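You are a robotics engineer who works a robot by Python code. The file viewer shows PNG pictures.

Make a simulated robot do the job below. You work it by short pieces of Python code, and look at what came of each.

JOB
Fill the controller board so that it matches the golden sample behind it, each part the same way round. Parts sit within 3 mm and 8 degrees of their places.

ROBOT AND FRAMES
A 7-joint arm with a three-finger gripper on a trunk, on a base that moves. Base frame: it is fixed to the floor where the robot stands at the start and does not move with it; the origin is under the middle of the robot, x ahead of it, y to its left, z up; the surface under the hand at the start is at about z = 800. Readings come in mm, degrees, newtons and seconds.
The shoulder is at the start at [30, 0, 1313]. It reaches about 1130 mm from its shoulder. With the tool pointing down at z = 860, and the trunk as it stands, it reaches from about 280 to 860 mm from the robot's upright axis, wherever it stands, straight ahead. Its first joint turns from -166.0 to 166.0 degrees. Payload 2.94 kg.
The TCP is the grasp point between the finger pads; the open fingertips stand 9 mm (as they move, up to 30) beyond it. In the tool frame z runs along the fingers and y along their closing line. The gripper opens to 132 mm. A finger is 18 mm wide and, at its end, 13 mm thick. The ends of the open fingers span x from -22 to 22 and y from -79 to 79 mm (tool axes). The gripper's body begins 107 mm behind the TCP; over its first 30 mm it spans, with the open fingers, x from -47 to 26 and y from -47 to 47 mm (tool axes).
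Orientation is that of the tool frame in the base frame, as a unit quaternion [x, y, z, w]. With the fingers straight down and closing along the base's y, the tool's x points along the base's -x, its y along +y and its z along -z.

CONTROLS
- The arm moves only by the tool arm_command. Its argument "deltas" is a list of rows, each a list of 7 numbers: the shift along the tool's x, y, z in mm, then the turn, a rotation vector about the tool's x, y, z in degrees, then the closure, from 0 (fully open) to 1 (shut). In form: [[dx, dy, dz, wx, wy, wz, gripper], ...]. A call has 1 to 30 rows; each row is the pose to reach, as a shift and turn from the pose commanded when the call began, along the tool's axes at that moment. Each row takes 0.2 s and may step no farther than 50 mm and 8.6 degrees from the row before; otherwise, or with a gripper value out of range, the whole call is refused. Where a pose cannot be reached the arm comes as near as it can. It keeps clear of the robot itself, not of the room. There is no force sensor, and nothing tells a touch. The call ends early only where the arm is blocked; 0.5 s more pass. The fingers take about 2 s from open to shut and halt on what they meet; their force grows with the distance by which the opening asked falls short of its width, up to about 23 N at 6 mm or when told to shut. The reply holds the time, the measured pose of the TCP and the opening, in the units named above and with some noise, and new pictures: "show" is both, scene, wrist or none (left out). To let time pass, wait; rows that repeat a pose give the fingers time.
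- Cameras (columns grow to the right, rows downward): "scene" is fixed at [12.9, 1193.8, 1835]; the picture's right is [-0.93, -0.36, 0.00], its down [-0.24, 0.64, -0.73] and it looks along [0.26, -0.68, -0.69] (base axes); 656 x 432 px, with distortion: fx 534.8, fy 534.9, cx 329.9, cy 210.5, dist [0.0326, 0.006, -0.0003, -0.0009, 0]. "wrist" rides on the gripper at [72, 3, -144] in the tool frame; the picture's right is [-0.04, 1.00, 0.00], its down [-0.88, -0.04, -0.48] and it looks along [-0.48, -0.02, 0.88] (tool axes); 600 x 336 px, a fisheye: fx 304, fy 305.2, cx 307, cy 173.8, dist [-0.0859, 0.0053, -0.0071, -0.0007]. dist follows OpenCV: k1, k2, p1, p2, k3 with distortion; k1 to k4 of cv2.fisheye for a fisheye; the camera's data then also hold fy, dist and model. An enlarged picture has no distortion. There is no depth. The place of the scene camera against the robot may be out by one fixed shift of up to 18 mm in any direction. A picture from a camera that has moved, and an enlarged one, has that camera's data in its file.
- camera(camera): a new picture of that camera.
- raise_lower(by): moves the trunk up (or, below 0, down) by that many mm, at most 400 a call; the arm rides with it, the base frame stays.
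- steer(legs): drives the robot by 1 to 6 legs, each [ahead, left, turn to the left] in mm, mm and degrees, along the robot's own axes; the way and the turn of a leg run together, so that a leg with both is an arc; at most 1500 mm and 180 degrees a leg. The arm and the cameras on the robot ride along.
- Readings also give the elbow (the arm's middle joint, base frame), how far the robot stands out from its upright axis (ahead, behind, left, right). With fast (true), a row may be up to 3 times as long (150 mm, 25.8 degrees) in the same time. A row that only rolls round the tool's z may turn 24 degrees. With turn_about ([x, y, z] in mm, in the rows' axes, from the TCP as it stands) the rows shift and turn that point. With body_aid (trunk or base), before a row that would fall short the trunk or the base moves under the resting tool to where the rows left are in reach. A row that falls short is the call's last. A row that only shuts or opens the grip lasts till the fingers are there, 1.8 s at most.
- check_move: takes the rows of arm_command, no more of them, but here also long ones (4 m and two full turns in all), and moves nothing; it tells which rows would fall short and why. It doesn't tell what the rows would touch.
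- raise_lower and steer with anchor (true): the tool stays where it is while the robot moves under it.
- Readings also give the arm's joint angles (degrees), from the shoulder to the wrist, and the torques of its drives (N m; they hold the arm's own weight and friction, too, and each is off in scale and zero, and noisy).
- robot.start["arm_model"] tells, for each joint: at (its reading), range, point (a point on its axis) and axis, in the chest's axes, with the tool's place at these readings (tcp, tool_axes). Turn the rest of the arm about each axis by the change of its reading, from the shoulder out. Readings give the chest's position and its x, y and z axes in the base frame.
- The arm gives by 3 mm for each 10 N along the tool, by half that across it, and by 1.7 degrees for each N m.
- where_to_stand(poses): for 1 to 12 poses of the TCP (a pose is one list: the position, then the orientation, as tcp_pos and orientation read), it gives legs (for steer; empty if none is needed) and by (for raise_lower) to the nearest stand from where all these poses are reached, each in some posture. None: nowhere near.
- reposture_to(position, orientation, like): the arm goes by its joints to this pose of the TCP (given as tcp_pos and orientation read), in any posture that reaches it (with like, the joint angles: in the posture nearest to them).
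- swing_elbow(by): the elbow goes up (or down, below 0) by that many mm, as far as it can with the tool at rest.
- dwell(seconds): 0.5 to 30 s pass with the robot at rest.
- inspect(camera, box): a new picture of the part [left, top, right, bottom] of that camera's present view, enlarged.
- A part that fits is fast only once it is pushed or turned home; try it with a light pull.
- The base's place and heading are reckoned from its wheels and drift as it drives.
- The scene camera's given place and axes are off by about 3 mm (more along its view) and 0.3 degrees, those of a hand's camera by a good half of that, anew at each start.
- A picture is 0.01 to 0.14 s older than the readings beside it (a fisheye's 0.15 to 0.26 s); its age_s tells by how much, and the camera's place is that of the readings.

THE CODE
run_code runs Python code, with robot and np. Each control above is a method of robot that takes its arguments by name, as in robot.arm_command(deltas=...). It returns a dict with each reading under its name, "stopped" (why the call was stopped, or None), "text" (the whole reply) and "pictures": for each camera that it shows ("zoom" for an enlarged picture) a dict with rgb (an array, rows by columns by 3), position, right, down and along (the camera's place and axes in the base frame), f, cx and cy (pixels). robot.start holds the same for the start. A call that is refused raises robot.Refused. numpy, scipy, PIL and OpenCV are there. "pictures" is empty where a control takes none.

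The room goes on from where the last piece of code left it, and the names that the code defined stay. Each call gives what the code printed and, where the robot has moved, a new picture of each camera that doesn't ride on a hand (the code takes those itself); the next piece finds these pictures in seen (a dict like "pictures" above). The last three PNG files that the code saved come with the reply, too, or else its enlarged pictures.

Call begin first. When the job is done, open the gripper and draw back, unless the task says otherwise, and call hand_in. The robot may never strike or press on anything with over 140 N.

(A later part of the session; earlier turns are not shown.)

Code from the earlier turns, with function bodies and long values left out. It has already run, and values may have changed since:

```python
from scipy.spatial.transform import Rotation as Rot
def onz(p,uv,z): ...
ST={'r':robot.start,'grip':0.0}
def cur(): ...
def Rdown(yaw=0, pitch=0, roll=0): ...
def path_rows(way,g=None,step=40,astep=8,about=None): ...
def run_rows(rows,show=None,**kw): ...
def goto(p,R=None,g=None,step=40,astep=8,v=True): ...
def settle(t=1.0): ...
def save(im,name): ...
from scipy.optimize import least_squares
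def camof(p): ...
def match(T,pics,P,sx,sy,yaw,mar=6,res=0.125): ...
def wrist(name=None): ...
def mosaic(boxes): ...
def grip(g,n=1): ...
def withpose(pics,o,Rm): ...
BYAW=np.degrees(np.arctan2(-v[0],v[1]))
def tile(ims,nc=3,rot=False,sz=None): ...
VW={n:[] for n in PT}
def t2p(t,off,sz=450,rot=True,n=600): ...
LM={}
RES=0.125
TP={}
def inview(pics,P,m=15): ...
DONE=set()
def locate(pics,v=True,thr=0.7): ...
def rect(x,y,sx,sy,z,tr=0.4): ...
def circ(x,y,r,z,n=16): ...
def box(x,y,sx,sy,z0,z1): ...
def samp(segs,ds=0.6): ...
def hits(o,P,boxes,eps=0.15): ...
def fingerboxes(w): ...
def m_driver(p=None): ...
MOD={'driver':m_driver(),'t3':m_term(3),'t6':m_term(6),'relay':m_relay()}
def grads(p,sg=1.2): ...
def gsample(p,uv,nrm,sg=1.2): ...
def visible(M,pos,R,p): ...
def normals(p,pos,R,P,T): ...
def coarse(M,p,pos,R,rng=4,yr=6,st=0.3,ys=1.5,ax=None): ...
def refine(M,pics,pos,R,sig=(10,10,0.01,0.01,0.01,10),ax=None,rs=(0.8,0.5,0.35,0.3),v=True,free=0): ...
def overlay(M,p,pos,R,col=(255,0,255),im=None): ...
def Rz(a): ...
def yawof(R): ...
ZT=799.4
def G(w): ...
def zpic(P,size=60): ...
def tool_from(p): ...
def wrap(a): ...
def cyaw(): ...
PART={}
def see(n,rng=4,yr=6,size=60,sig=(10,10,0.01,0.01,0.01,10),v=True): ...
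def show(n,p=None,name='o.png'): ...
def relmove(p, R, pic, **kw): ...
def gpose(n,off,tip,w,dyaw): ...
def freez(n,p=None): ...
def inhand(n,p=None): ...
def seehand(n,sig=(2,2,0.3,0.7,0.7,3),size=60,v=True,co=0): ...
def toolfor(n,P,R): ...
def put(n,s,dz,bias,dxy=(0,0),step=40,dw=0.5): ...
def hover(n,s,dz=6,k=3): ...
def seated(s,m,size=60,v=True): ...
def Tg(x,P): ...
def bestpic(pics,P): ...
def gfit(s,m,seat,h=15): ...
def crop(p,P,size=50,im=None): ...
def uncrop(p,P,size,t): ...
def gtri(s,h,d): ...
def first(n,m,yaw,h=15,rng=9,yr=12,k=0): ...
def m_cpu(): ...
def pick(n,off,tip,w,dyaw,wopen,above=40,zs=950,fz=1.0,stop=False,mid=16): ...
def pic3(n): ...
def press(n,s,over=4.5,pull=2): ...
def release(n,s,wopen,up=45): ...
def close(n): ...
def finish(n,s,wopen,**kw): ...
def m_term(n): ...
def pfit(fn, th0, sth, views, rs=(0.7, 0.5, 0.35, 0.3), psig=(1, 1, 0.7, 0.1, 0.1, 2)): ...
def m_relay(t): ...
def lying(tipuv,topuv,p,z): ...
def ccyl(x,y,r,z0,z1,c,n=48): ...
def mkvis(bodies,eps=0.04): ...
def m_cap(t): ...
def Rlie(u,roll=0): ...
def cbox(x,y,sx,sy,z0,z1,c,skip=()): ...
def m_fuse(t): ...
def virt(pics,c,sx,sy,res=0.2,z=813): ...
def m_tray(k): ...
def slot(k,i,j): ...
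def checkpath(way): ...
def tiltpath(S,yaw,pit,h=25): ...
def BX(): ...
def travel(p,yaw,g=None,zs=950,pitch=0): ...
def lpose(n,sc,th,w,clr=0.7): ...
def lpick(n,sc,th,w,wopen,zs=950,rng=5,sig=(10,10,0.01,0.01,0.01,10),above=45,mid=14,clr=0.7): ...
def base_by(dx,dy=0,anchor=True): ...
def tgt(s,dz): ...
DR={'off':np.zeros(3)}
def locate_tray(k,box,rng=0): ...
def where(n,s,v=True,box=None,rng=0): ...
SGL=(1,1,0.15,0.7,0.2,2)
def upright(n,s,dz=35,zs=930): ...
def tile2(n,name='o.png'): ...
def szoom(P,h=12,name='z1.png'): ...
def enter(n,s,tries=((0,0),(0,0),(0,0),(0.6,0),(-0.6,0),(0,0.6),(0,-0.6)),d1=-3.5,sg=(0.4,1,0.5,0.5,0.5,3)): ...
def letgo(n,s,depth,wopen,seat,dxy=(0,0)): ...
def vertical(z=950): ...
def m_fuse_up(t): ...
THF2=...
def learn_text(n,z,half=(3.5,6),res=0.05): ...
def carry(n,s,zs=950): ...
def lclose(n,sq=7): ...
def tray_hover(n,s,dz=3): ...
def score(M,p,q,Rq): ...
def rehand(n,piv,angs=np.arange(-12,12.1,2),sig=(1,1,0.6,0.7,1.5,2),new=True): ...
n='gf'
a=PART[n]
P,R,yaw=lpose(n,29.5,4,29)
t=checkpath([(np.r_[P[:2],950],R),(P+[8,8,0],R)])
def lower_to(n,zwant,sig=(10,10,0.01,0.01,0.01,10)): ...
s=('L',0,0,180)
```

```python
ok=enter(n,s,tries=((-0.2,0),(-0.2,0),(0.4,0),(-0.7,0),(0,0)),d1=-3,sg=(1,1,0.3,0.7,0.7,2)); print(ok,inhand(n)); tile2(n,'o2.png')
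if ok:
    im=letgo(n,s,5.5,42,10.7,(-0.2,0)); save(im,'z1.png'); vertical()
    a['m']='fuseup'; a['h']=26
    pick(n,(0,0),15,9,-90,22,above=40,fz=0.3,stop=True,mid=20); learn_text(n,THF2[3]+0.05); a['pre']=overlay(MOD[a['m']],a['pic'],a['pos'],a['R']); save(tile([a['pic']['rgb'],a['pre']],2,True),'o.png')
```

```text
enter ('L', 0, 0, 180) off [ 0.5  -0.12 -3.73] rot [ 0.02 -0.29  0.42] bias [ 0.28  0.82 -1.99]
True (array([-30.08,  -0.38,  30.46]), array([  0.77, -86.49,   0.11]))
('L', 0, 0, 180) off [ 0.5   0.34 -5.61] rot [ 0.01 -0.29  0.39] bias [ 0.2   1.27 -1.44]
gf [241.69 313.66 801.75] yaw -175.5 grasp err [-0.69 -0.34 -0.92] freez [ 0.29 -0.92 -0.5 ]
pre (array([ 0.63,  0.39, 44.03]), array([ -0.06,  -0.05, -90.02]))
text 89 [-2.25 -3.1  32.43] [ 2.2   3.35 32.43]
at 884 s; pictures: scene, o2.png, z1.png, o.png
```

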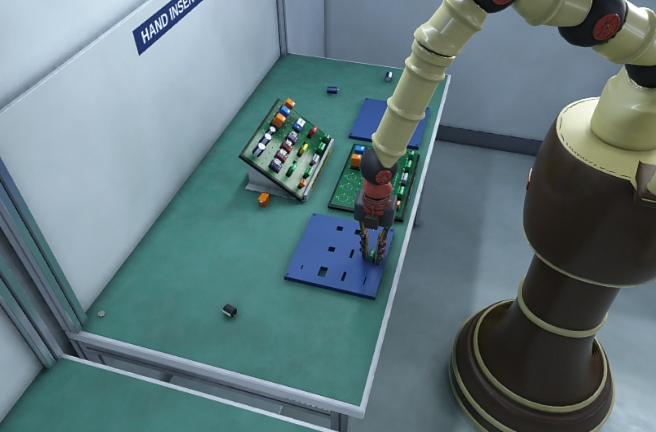

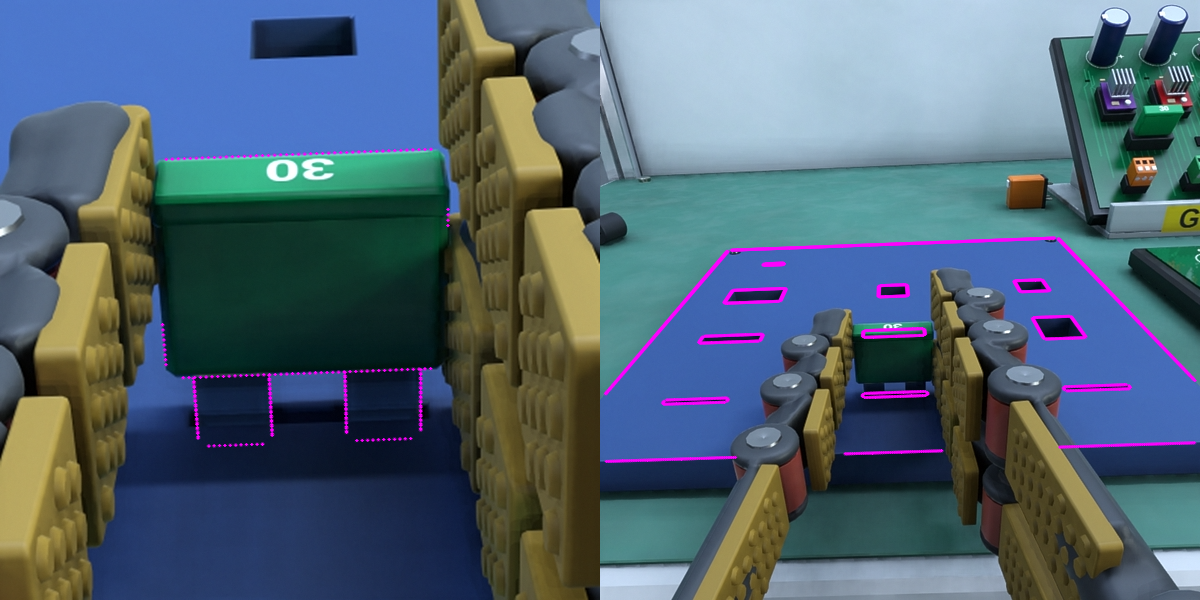

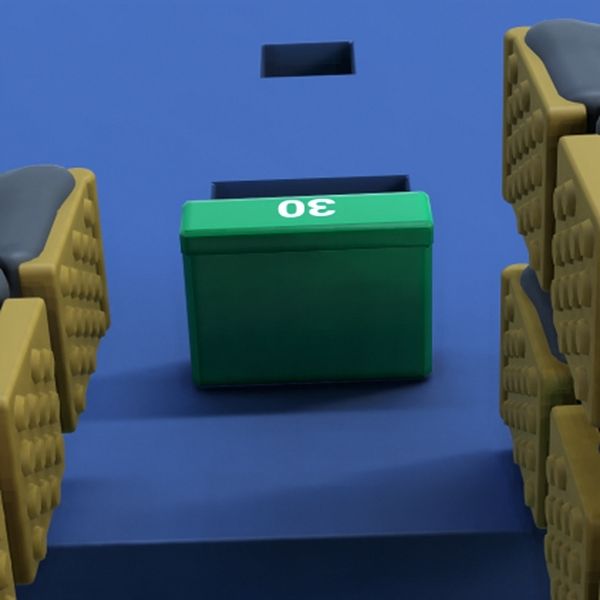

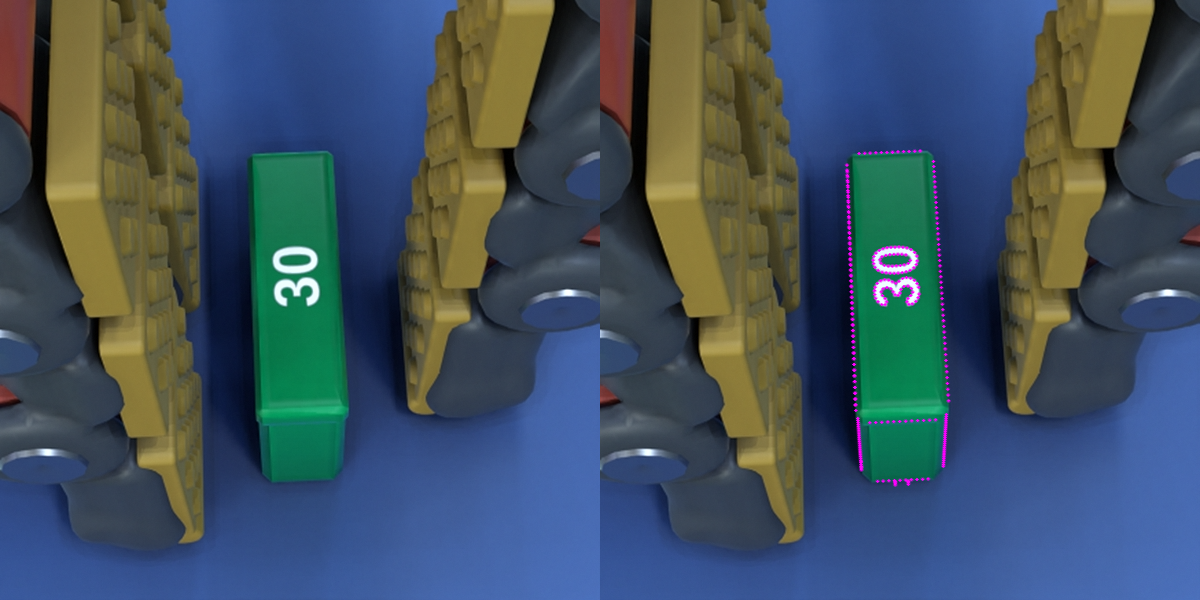

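```python
LBOX=[140,20,470,250]
close(n); carry(n,'F1'); locate(mosaic([LBOX])); finish(n,'F1',19)
```

```text
width 8.2
(array([ 0.69, -0.2 , 44.05]), array([ -0.11,  -0.04, -89.76]))
fit n 229/229 med 0.037 d [-0.03 -0.09  0.2   0.15  0.11  0.05]
inhand (array([ 0.66, -0.29, 44.25]), array([ -0.08,   0.16, -89.7 ]))
width 9.0
fit n 211/211 med 0.052 d [ 0.12 -0.    0.    0.04  0.16 -0.29]
inhand (array([ 0.78, -0.29, 44.25]), array([ -0.18,   0.32, -89.99]))
F1 off [ 5.98  2.08 34.68] rot [0.33 0.14 0.25] bias [ 5.92  2.26 -0.32]
F1 off [-0.56  0.14  9.52] rot [-0.13 -0.06 -0.2 ] bias [ 5.29  2.45 -0.8 ]
F1 off [-0.87 -0.39  8.19] rot [-0.12 -0.08 -0.21] bias [4.39 2.09 0.39]
F1 off [0.25 0.11 6.16] rot [0.3 0.1 0.3] bias [4.73 2.   1.05]
F1 off [-0.3   0.17  3.33] rot [-0.26  0.03 -0.18] bias [4.26 2.4  0.05]
fit n 210/211 med 0.041 d [ 0.09 -0.02 -0.41  0.06 -0.11  0.18]
inhand (array([ 0.87, -0.31, 43.85]), array([ -0.04,   0.27, -89.81]))
F1 off [-0.32  0.26  3.74] rot [-0.37  0.09 -0.35] bias [4.26 2.4  0.05]
locate n 16 good 16 med 0.050 corr [ 0.02 -0.07 -0.36  5.03  2.85  0.31]
enter F1 off [-0.01  0.16 -3.93] rot [ 0.36 -0.04  0.27] bias [4.38 2.08 0.15]
push F1 off [  0.23  -0.   -10.49] rot [ 0.4  -0.01  0.37] bias [4.71 1.94 5.17]
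pull F1 off [  0.18  -0.04 -10.55] rot [0.37 0.06 0.08] bias [ 4.72  1.92 -1.53]
overtravel 4.6, tool rose -0.03 under a pull of 2.0 mm
F1 seat [  0.26  -0.25 -10.91] [ 0.44 -0.07  0.23] score 3.33
at 909 s; pictures: scene, o.png
```

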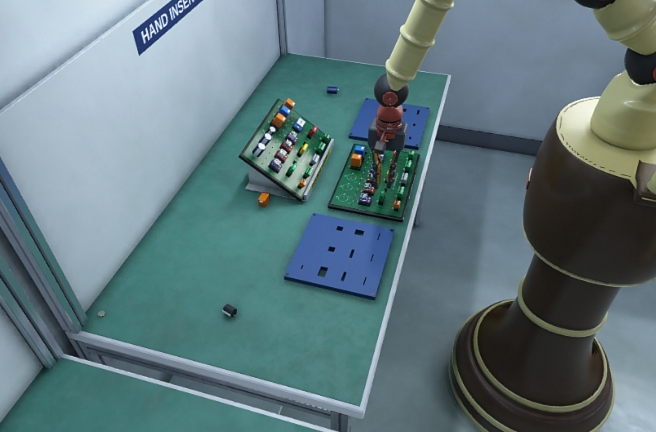

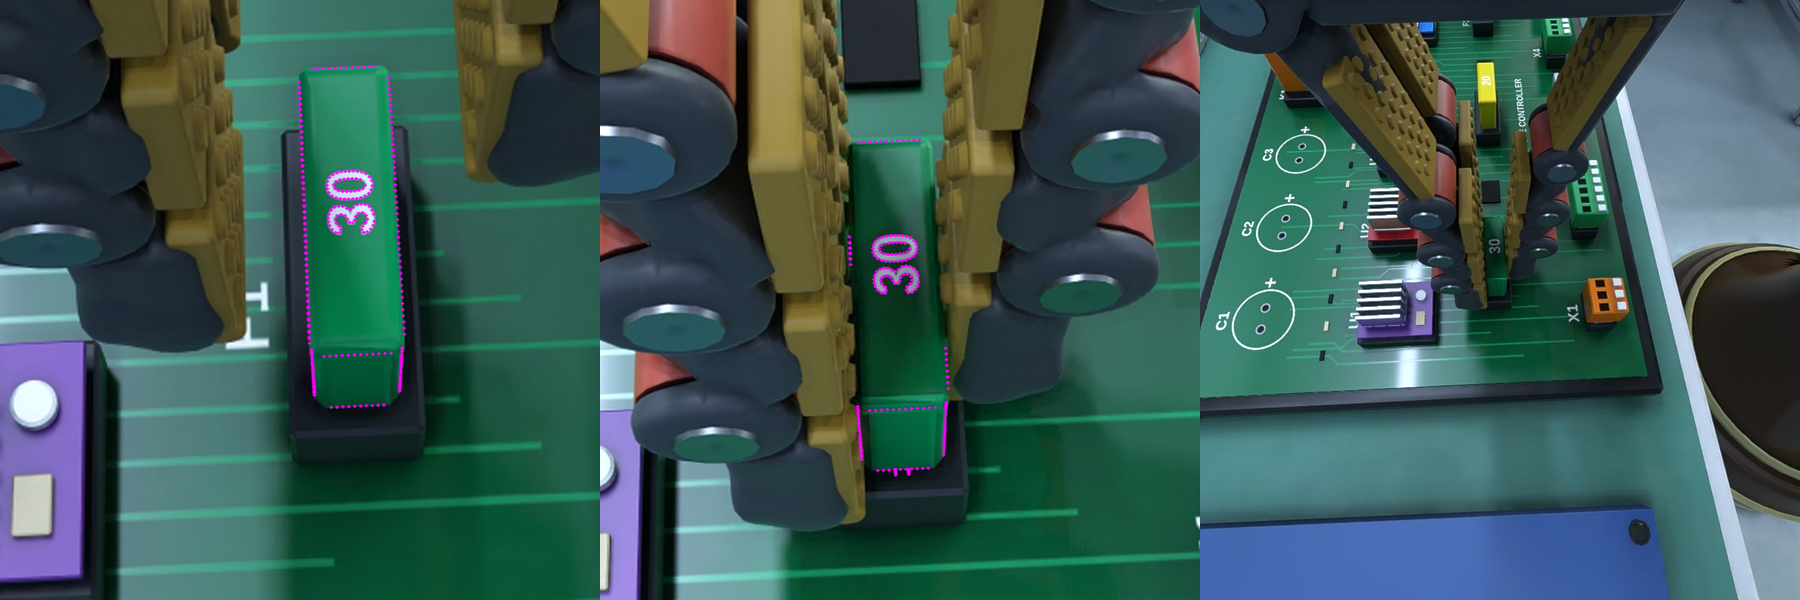

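```python
def locate(pics,v=True,thr=0.7):
    o0,R0=camof(pics[0]); o,Rm=o0+DR['off'],R0.copy()
    for it,mar in enumerate((7,1.5)):
        pp=withpose(pics,o,Rm); obs=[]
        for n,(P,sx,sy) in LM.items():
            if n in DONE or not inview(pp,P): continue
            Q,s=match(TP[n],pp,P,sx,sy,BYAW,mar,RES)
            if s>thr: d=Rm.T@(Q-o); obs.append((n,P,d/d[2]))
        if len(obs)<4: print('locate: few',[b[0] for b in obs]); return None
        Pw=np.array([b[1] for b in obs]); dd_=np.array([b[2] for b in obs]); oi_=o0+DR['off']
        def f(x):
            c=(Pw-(oi_+x[3:]))@(Rot.from_rotvec(x[:3],degrees=True).as_matrix()@R0)
            return np.r_[(c[:,:2]-dd_[:,:2]*c[:,2:]).ravel(),x[:3]*[0.15,0.15,0.05],x[3:]*0.015]
        s=least_squares(f,np.zeros(6),loss='soft_l1',f_scale=0.3); s=least_squares(f,s.x,loss='cauchy',f_scale=0.08)
        Rm=Rot.from_rotvec(s.x[:3],degrees=True).as_matrix()@R0; o=oi_+s.x[3:]
    e=np.hypot(*s.fun[:-6].reshape(-1,2).T); good=(e<0.2).sum()
    if v or good<6: print('locate n',len(obs),'good',good,'med %.3f'%np.median(e),'corr',s.x[:3],o-o0)
    if good>=6 and np.linalg.norm(o-o0)<25 and abs(o0[2]-o[2])<3: DR['off']=(o-o0)*[1,1,0]
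    return o,Rm
DR['off']=np.array([4.5,2.5,0])
travel([430,330,960],-40,zs=950,g=G(36))
base_by(240)
p=VW['orel'][0]; top=onz(p,t2p((612,1112),np.array((450,900))),ZT+27); bas=onz(p,t2p((738,1037),np.array((450,900))),ZT+27); print(top,bas)
u=(top-bas)/np.linalg.norm(top-bas); n='orel'
PART[n]=a=dict(m='relay',pos=np.r_[(bas-u*6.8)[:2],ZT+13.5],R=Rlie(u,180),h=25,r=13.5)
P,R,yaw=lpose(n,22,45,21); print(P,yaw); ap=-R.apply([0,0,1]); t=checkpath([(P+ap*70+[-30,0,70],R),(P+ap*70,R),(P,R)]); print(t)
if 'every' in t:
    travel(P+ap*70,yaw,zs=950,pitch=-45); p=see(n,8,8,size=80); p=see(n,3,3,size=80); show(n); wrist('w.png')
```

```text
base [-50.2, 2.7, -0.6] tcp [425.2 332.7 959.6] [-37.1, 39.4, 9.1, 106.3, 0.4, 24.8, 76.1]
[595.34 228.47 826.4 ] [596.54 194.77 826.4 ]
[595.26 230.75 836.46] -87.9597842348366
every row is in reach
fit n 390/390 med 0.057 d [-0.85  0.2  -0.   -0.   -0.   -1.23]
orel [592.73 185.27 812.9 ] yaw -64.87 score 2.82
fit n 405/406 med 0.055 d [-0.48  0.1   0.   -0.   -0.   -0.97]
orel [593.16 185.07 812.9 ] yaw -55.08 score 2.95
at 923 s; pictures: scene, o.png, w.png
```

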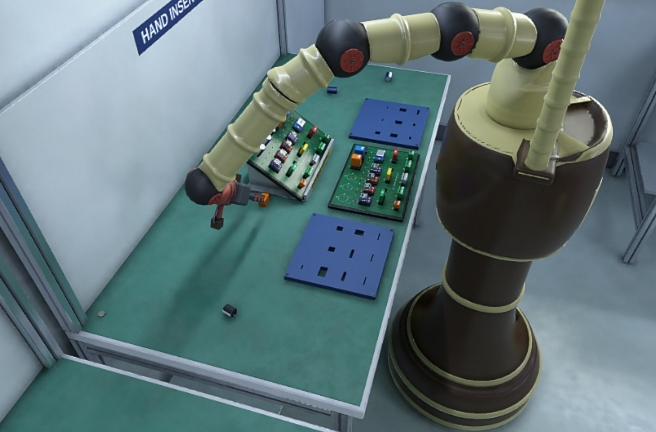

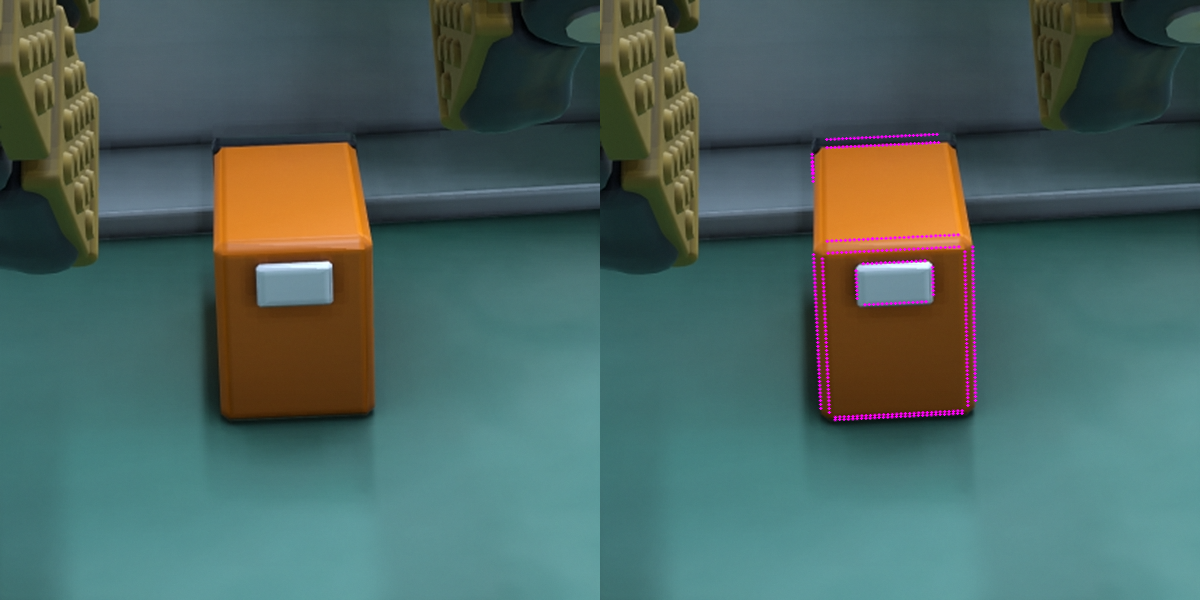

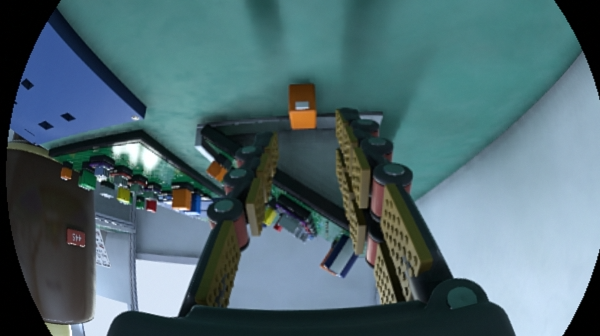

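```python
a['w']=21
for d in (35,14,0,0):
    P,R,yaw=lpose(n,23,45,21,1.5); ap=-R.apply([0,0,1]); relmove(P+ap*d,R,a['pic'],step=12); p=see(n,3,3,v=False,size=70); fz_=freez(n); print(d,a['pos'],fz_,inhand(n))
    if d==0 and max(abs(R.inv().apply(tool_from(p)[0]-lpose(n,23,45,21,1.5)[0])))<1.3: break
a['pos']=a['pos']+fz_*0.6; print(inhand(n)); a['pre']=overlay(MOD['relay'],p,a['pos'],a['R']); show(n); szoom(a['pos']+[0,25,10],22)
```

```text
35 [593.68 187.04 812.9 ] [ 0.08 -1.54 -0.74] (array([-13.23,   0.6 ,  82.91]), array([  68.6 ,    0.77, -166.15]))
14 [594.25 185.51 812.9 ] [ 0.36 -1.02 -0.51] (array([-14.51,  -0.83,  63.61]), array([-69.36,  -0.05, 165.8 ]))
0 [593.71 185.28 812.9 ] [ 0.35 -0.21 -0.1 ] (array([-13.49,   0.65,  49.29]), array([  68.47,    0.03, -166.3 ]))
(array([-13.54,   0.86,  49.43]), array([  68.47,    0.03, -166.3 ]))
at 927 s; pictures: scene, o.png, z1.png
```

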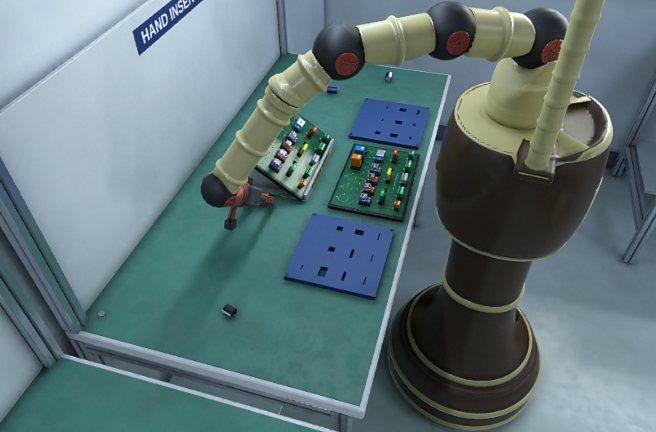

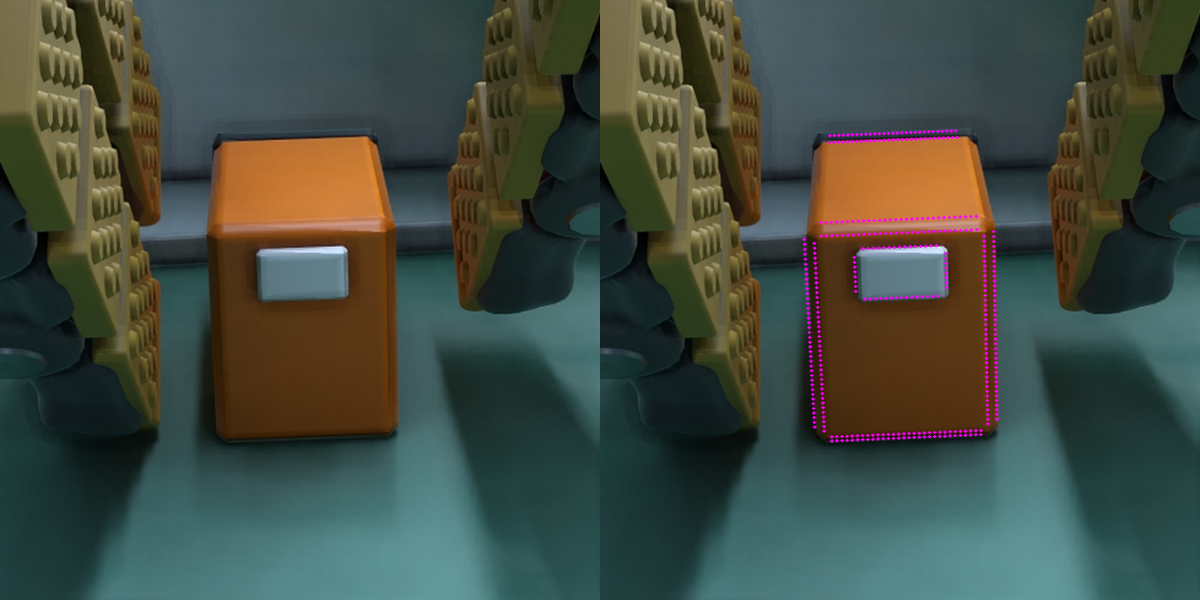

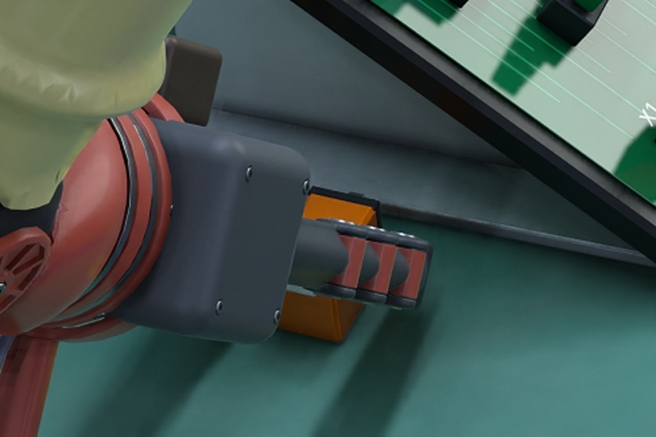

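```python
grip(G(14)); settle(0.5); print('width',ST['r']['gripper_width']); seehand(n,sig=(1,2,0.5,0.7,0.5,3),co=2)
goto(ST['cmd'][0]+[0,3,5],step=4,v=False); goto(ST['cmd'][0]+[-10,50,35],step=15,v=False); settle(0.5); seehand(n,sig=(1,1,0.7,0.7,1,2),co=1.5)
SP=np.array([490,440,ZT]); RP=Rz(92)
tp,tR=toolfor(n,SP+[0,0,25],RP); way=[(tp+[20,-60,70],Rdown(-88,0)),(tp+[0,0,35],tR),(tp,tR)]; t=checkpath(way+[(tp-[0,0,28],tR)]); print(t)
if 'every' in t:
    run_rows(path_rows(way,None,30,6)); settle(1); rehand(n,25,np.arange(-6,6.1,2),sig=(1,1,1,0.7,1.5,2)); print(a['pos'],(a['R']*RP.inv()).as_rotvec(degrees=True)); show(n); szoom(SP+[0,0,40],22)
```

```text
width 21.3
fit n 364/373 med 0.071 d [-0.28  0.72  0.04 -0.1  -0.34 -1.33]
inhand (array([-14.32,  -0.42,  49.47]), array([  68.89,   -0.02, -165.92]))
fit n 352/373 med 0.069 d [-0.06  0.09  0.08 -0.18 -0.06 -0.16]
inhand (array([-14.38,  -0.34,  49.55]), array([  69.01,   -0.37, -165.96]))
every row is in reach
[(-6.0, 2.78), (-4.0, 2.73), (-2.0, 2.95), (0.0, 3.31), (2.0, 3.01), (4.0, 2.61), (6.0, 2.42)]
fit n 360/373 med 0.048 d [-0.32  0.21  0.04  0.03 -0.22 -0.36]
score 3.3556222474167603 (array([-14.29,  -0.13,  49.59]), array([-69.39,   0.53, 166.  ]))
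[489.05 439.82 825.71] [-0.16 -0.02  0.12]
at 936 s; pictures: scene, o.png, z1.png
```

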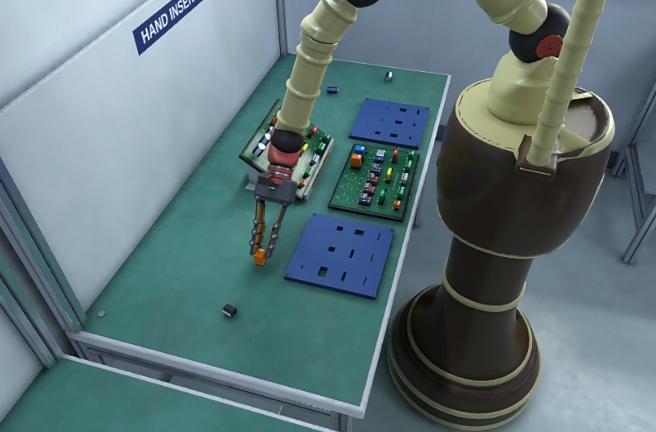

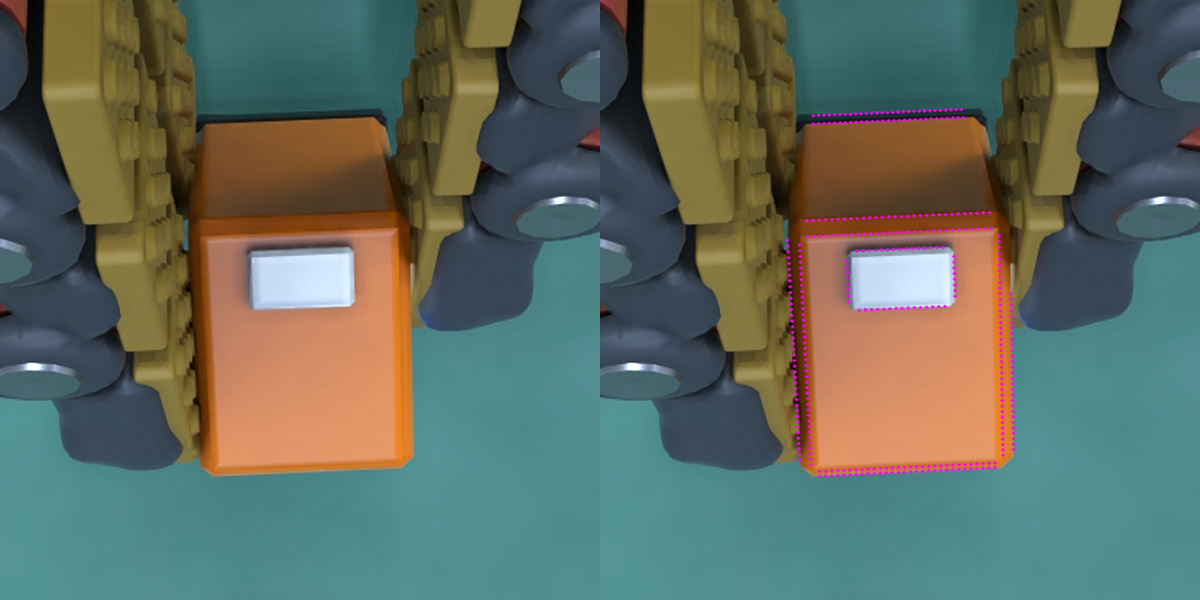

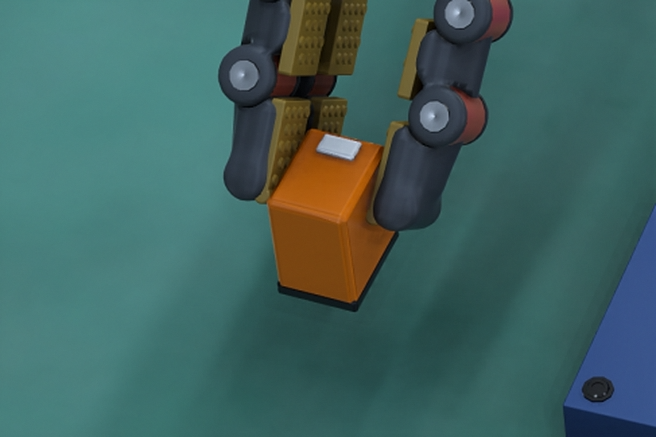

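```python
c0_=ST['cmd'][0].copy(); z0=a['pos'][2]-ZT
for h in (8,3,1,-0.3,-1.4):
    goto(c0_+[0,0,h-z0],step=6,v=False); settle(0.5); seehand(n,sig=(0.5,0.5,0.5,0.5,0.7,1),v=False); print(h,'part z',a['pos'][2]-ZT,'read',cur()[0][2]-ST['cmd'][0][2],ST['r']['joint torques'][1:6])
    if h<0 and a['pos'][2]-ZT>h+1.0: break
grip(G(36)); settle(0.5); p_,R_=ST['cmd']; goto(p_-R_.apply([0,0,50]),step=12,v=False); settle(0.5)
szoom(SP+[0,0,25],22); a['pos'][2]=ZT; a['R']=Rz(yawof(a['R'])); a['h']=30
vertical(950); pick(n,(0,0),23,27,-90,40,above=40,zs=950,fz=0.7,mid=22,stop=True)
```

```text
8 part z 6.381311683591321 read 1.0709837839826832 [-36.17, -19.34, -4.94, 0.8, 1.47]
3 part z 2.412456886221662 read 0.9709837839827742 [-36.05, -18.79, -4.83, 0.73, 1.43]
1 part z 2.831176021228316 read 1.8709837839827514 [-35.61, -19.03, -4.92, 0.7, 1.44]
-0.3 part z -0.419923671244419 read 1.4709837839826605 [-36.08, -18.96, -5.14, 0.72, 1.49]
-1.4 part z -0.411762970595305 read 1.4709837839826605 [-35.41, -18.14, -4.52, 0.69, 1.4]
orel [490.04 436.46 799.4 ] yaw 92.1 grasp err [ 0.39  0.17 -0.62] freez [-2.06 -0.17 -0.77  0.21]
pre (array([-0.01, -0.18, 53.41]), array([ -0.26,   0.28, -90.29]))
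at 956 s; pictures: scene, z1.png, o.png
```

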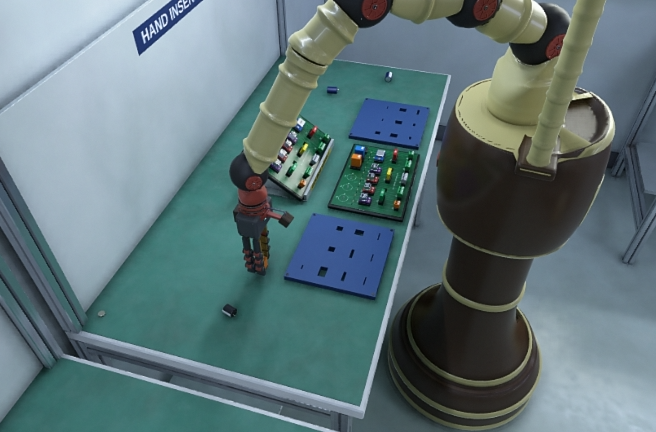

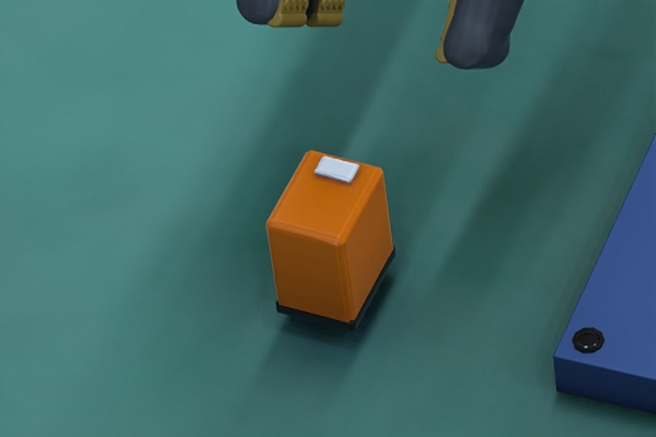

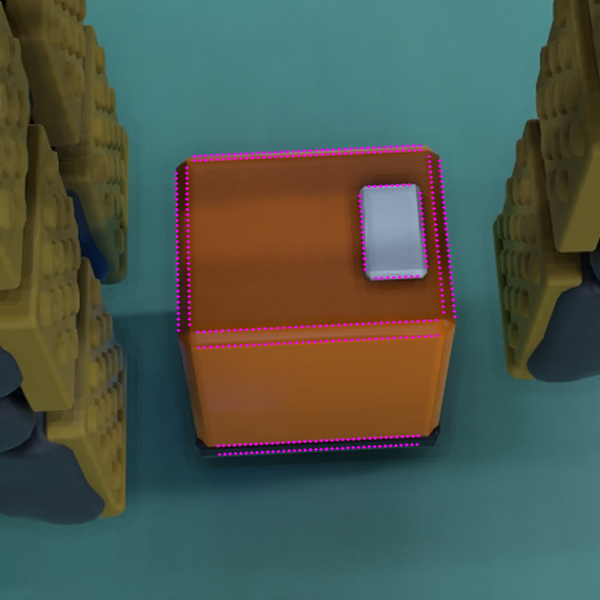

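```python
close(n); travel([400,200,980],-40,zs=980); carry(n,'K3',zs=980); locate(mosaic([LBOX]))
```

```text
width 27.3
(array([-0.  , -0.24, 53.43]), array([ -0.42,   0.43, -89.67]))
fit n 370/372 med 0.048 d [ 0.01 -0.01  0.17  0.01  0.12 -0.05]
inhand (array([ 0.01, -0.25, 53.6 ]), array([ -0.5 ,   0.53, -89.72]))
width 27.3
fit n 361/372 med 0.048 d [ 0.1  -0.05 -0.25  0.07 -0.07 -0.07]
inhand (array([ 0.12, -0.3 , 53.35]), array([ -0.39,   0.54, -89.79]))
K3 off [ 4.79  1.79 35.62] rot [ 0.61 -0.07 -0.19] bias [4.62 1.39 0.37]
K3 off [0.75 0.78 9.29] rot [ 0.15 -0.12 -0.19] bias [ 5.21  2.07 -0.34]
K3 off [-1.79  0.    8.03] rot [0.02 0.41 0.32] bias [3.8  1.96 0.68]
K3 off [-0.46  0.    5.49] rot [ 0.15 -0.02 -0.18] bias [3.34 1.79 0.67]
K3 off [ 0.65 -0.39  3.85] rot [-0.31 -0.09 -0.16] bias [4.14 1.81 0.52]
fit n 363/372 med 0.066 d [ 0.06 -0.04 -0.13  0.06 -0.01 -0.01]
inhand (array([ 0.18, -0.34, 53.22]), array([ -0.34,   0.58, -89.8 ]))
K3 off [ 0.61 -0.33  3.97] rot [-0.32 -0.03 -0.15] bias [4.15 1.81 0.51]
locate n 8 good 8 med 0.026 corr [-0.01  0.01 -0.27] [ 5.35  1.37 -0.68]
at 972 s; pictures: scene, o.png
```

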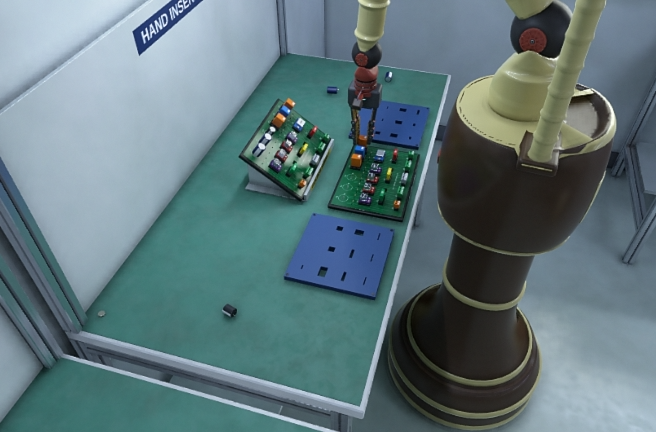

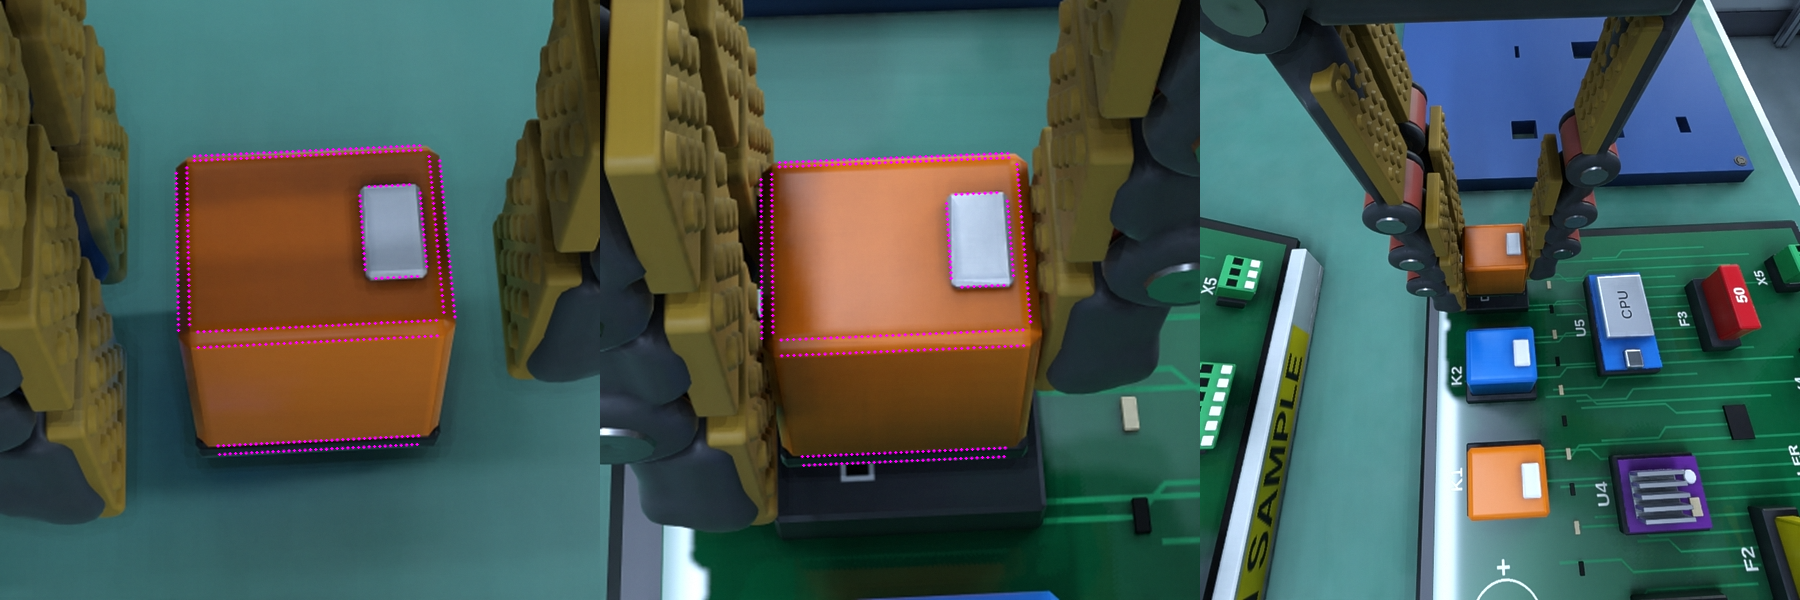

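```python
finish(n,'K3',37)
```

```text
enter K3 off [-0.03 -0.18 -3.03] rot [-0.21  0.06  0.27] bias [3.77 1.86 1.05]
push K3 off [ 0.08 -0.09 -6.42] rot [ 0.17 -0.06  0.3 ] bias [3.83 1.77 5.47]
pull K3 off [-0.09 -0.19 -4.24] rot [0.38 0.02 0.34] bias [3.73 1.35 0.76]
overtravel 4.9, tool rose 2.13 under a pull of 2.0 mm
NOT DONE
at 978 s; pictures: scene, o.png
```

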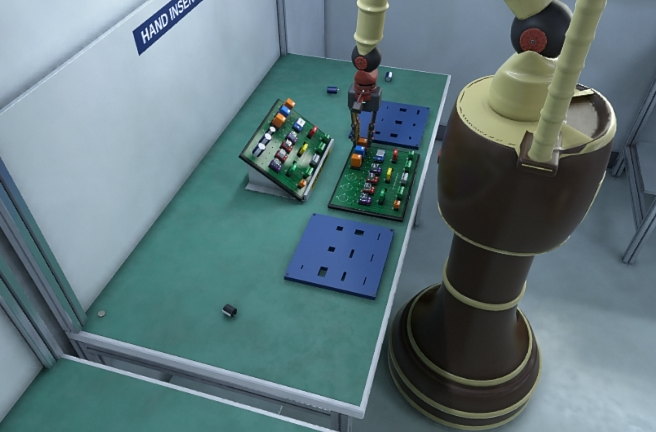

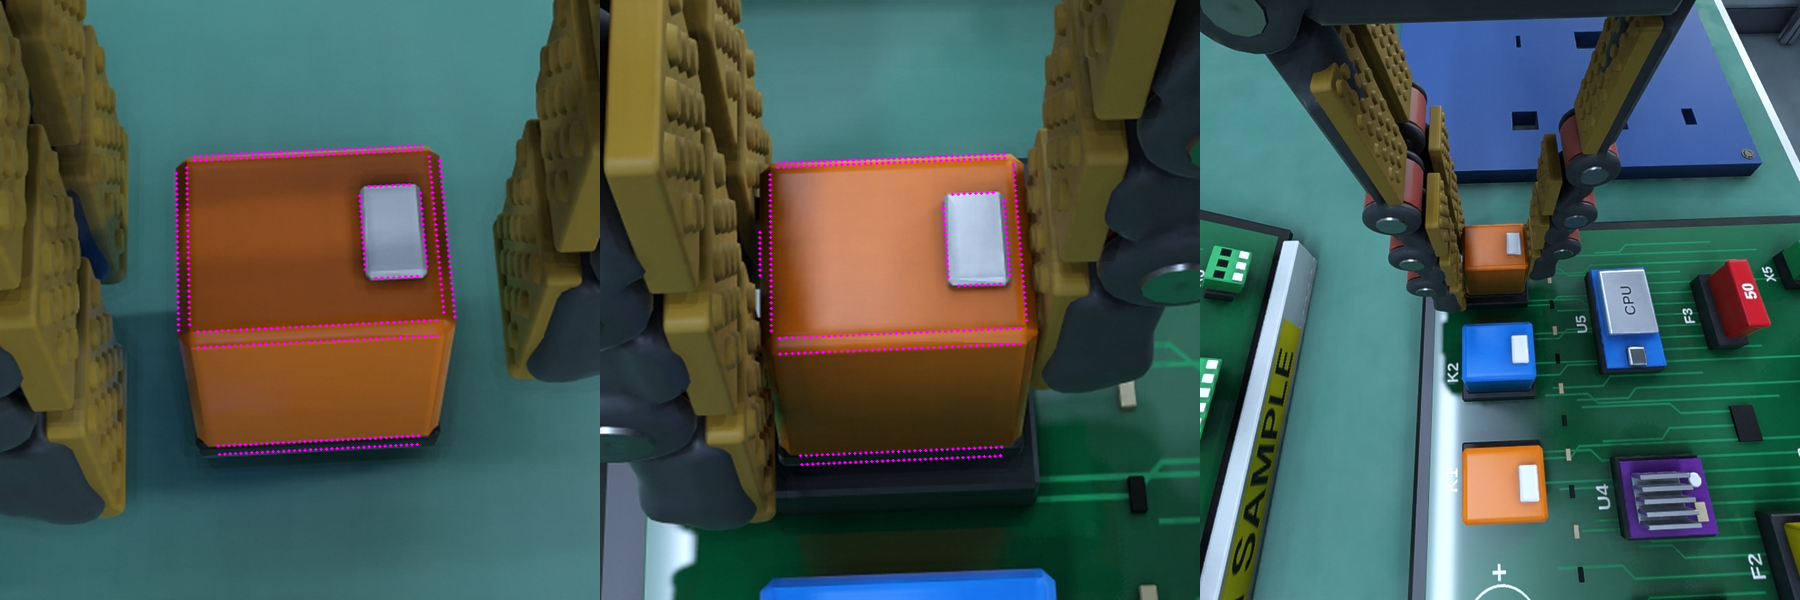

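```python
z,rose=press(n,'K3',over=6.8); print(inhand(n)); pic3(n)
```

```text
push K3 off [ 0.29 -0.32 -6.82] rot [ 0.1  -0.02  0.31] bias [4.11 1.44 7.42]
pull K3 off [ 0.28 -0.17 -4.28] rot [0.32 0.04 0.36] bias [4.08 1.44 1.13]
overtravel 6.8, tool rose 2.51 under a pull of 2.0 mm
(array([ 0.38, -0.34, 53.08]), array([ -0.7 ,   0.85, -89.84]))
at 982 s; pictures: scene, o.png
```

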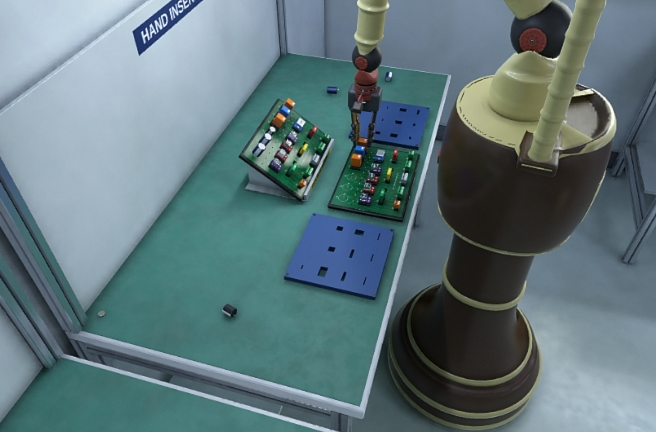

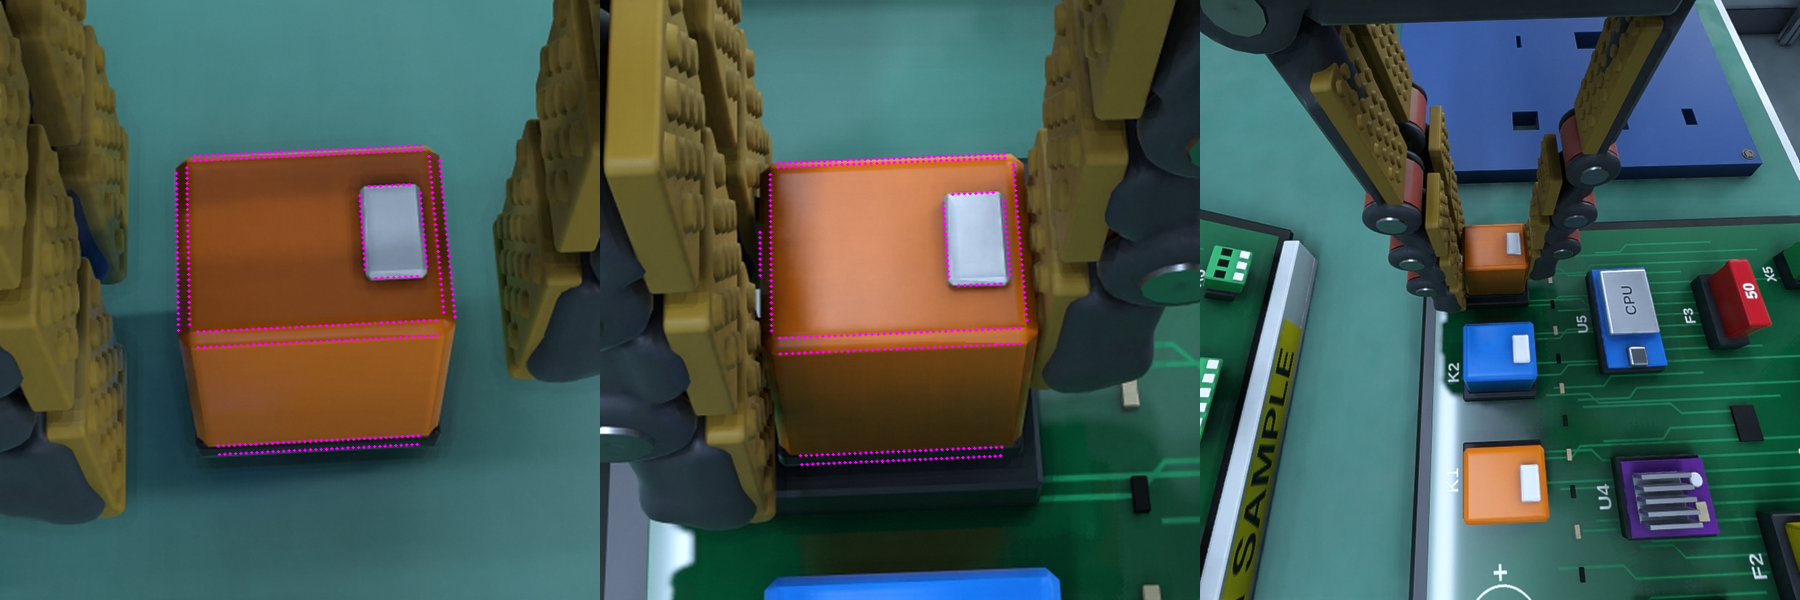

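```python
sg=(0.4,1,1.0,0.5,0.5,3)
for ov in (2,6,8.5,10.5):
    put(n,'K3',-6.8-ov,a['b'],step=2.5,dw=1.0); seehand(n,sig=sg,v=False); print(ov,inhand(n)[0],end=' '); where(n,'K3'); print('   tool z %.2f'%ST['vt'][0][2],ST['r']['joint torques'][1:6])
put(n,'K3',-7.5,a['b'],step=3); seehand(n,sig=sg,v=False); where(n,'K3'); z1=ST['vt'][0][2]
szoom(tgt('K2',10)[0],16)
put(n,'K3',-5.2,a['b'],step=3); seehand(n,sig=sg,v=False); where(n,'K3'); print('rose',ST['vt'][0][2]-z1)
put(n,'K3',-7.5,a['b'],step=3); pic3(n)
```

```text
2 [ 0.27 -0.32 53.11] K3 off [ 0.3  -0.29 -6.8 ] rot [ 0.17 -0.09  0.35] bias [4.02 1.41 2.66]
   tool z 869.01 [-27.56, -15.04, -1.67, 0.26, -0.44]
6 [ 0.22 -0.33 53.15] K3 off [ 0.34 -0.33 -6.8 ] rot [ 0.08 -0.02  0.34] bias [4.14 1.49 6.66]
   tool z 869.05 [-23.12, -13.47, -2.89, 0.31, -1.49]
8.5 [ 0.22 -0.34 53.14] K3 off [ 0.31 -0.33 -6.84] rot [ 0.09 -0.08  0.32] bias [4.04 1.47 9.08]
   tool z 869.00 [-21.51, -11.98, -2.59, 0.17, -1.45]
10.5 [ 0.24 -0.35 52.28] K3 off [ 0.24 -0.39 -6.99] rot [ 0.13 -0.01  0.31] bias [ 4.07  1.43 10.07]
   tool z 867.99 [-19.53, -10.07, -2.52, 0.21, -1.65]
K3 off [ 0.24 -0.32 -6.87] rot [0.21 0.07 0.4 ] bias [4.1  1.32 1.18]
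K3 off [ 0.25 -0.17 -4.34] rot [ 0.41 -0.1   0.41] bias [3.95 1.3  1.35]
rose 2.391110544564185
at 992 s; pictures: scene, z1.png, o.png
```

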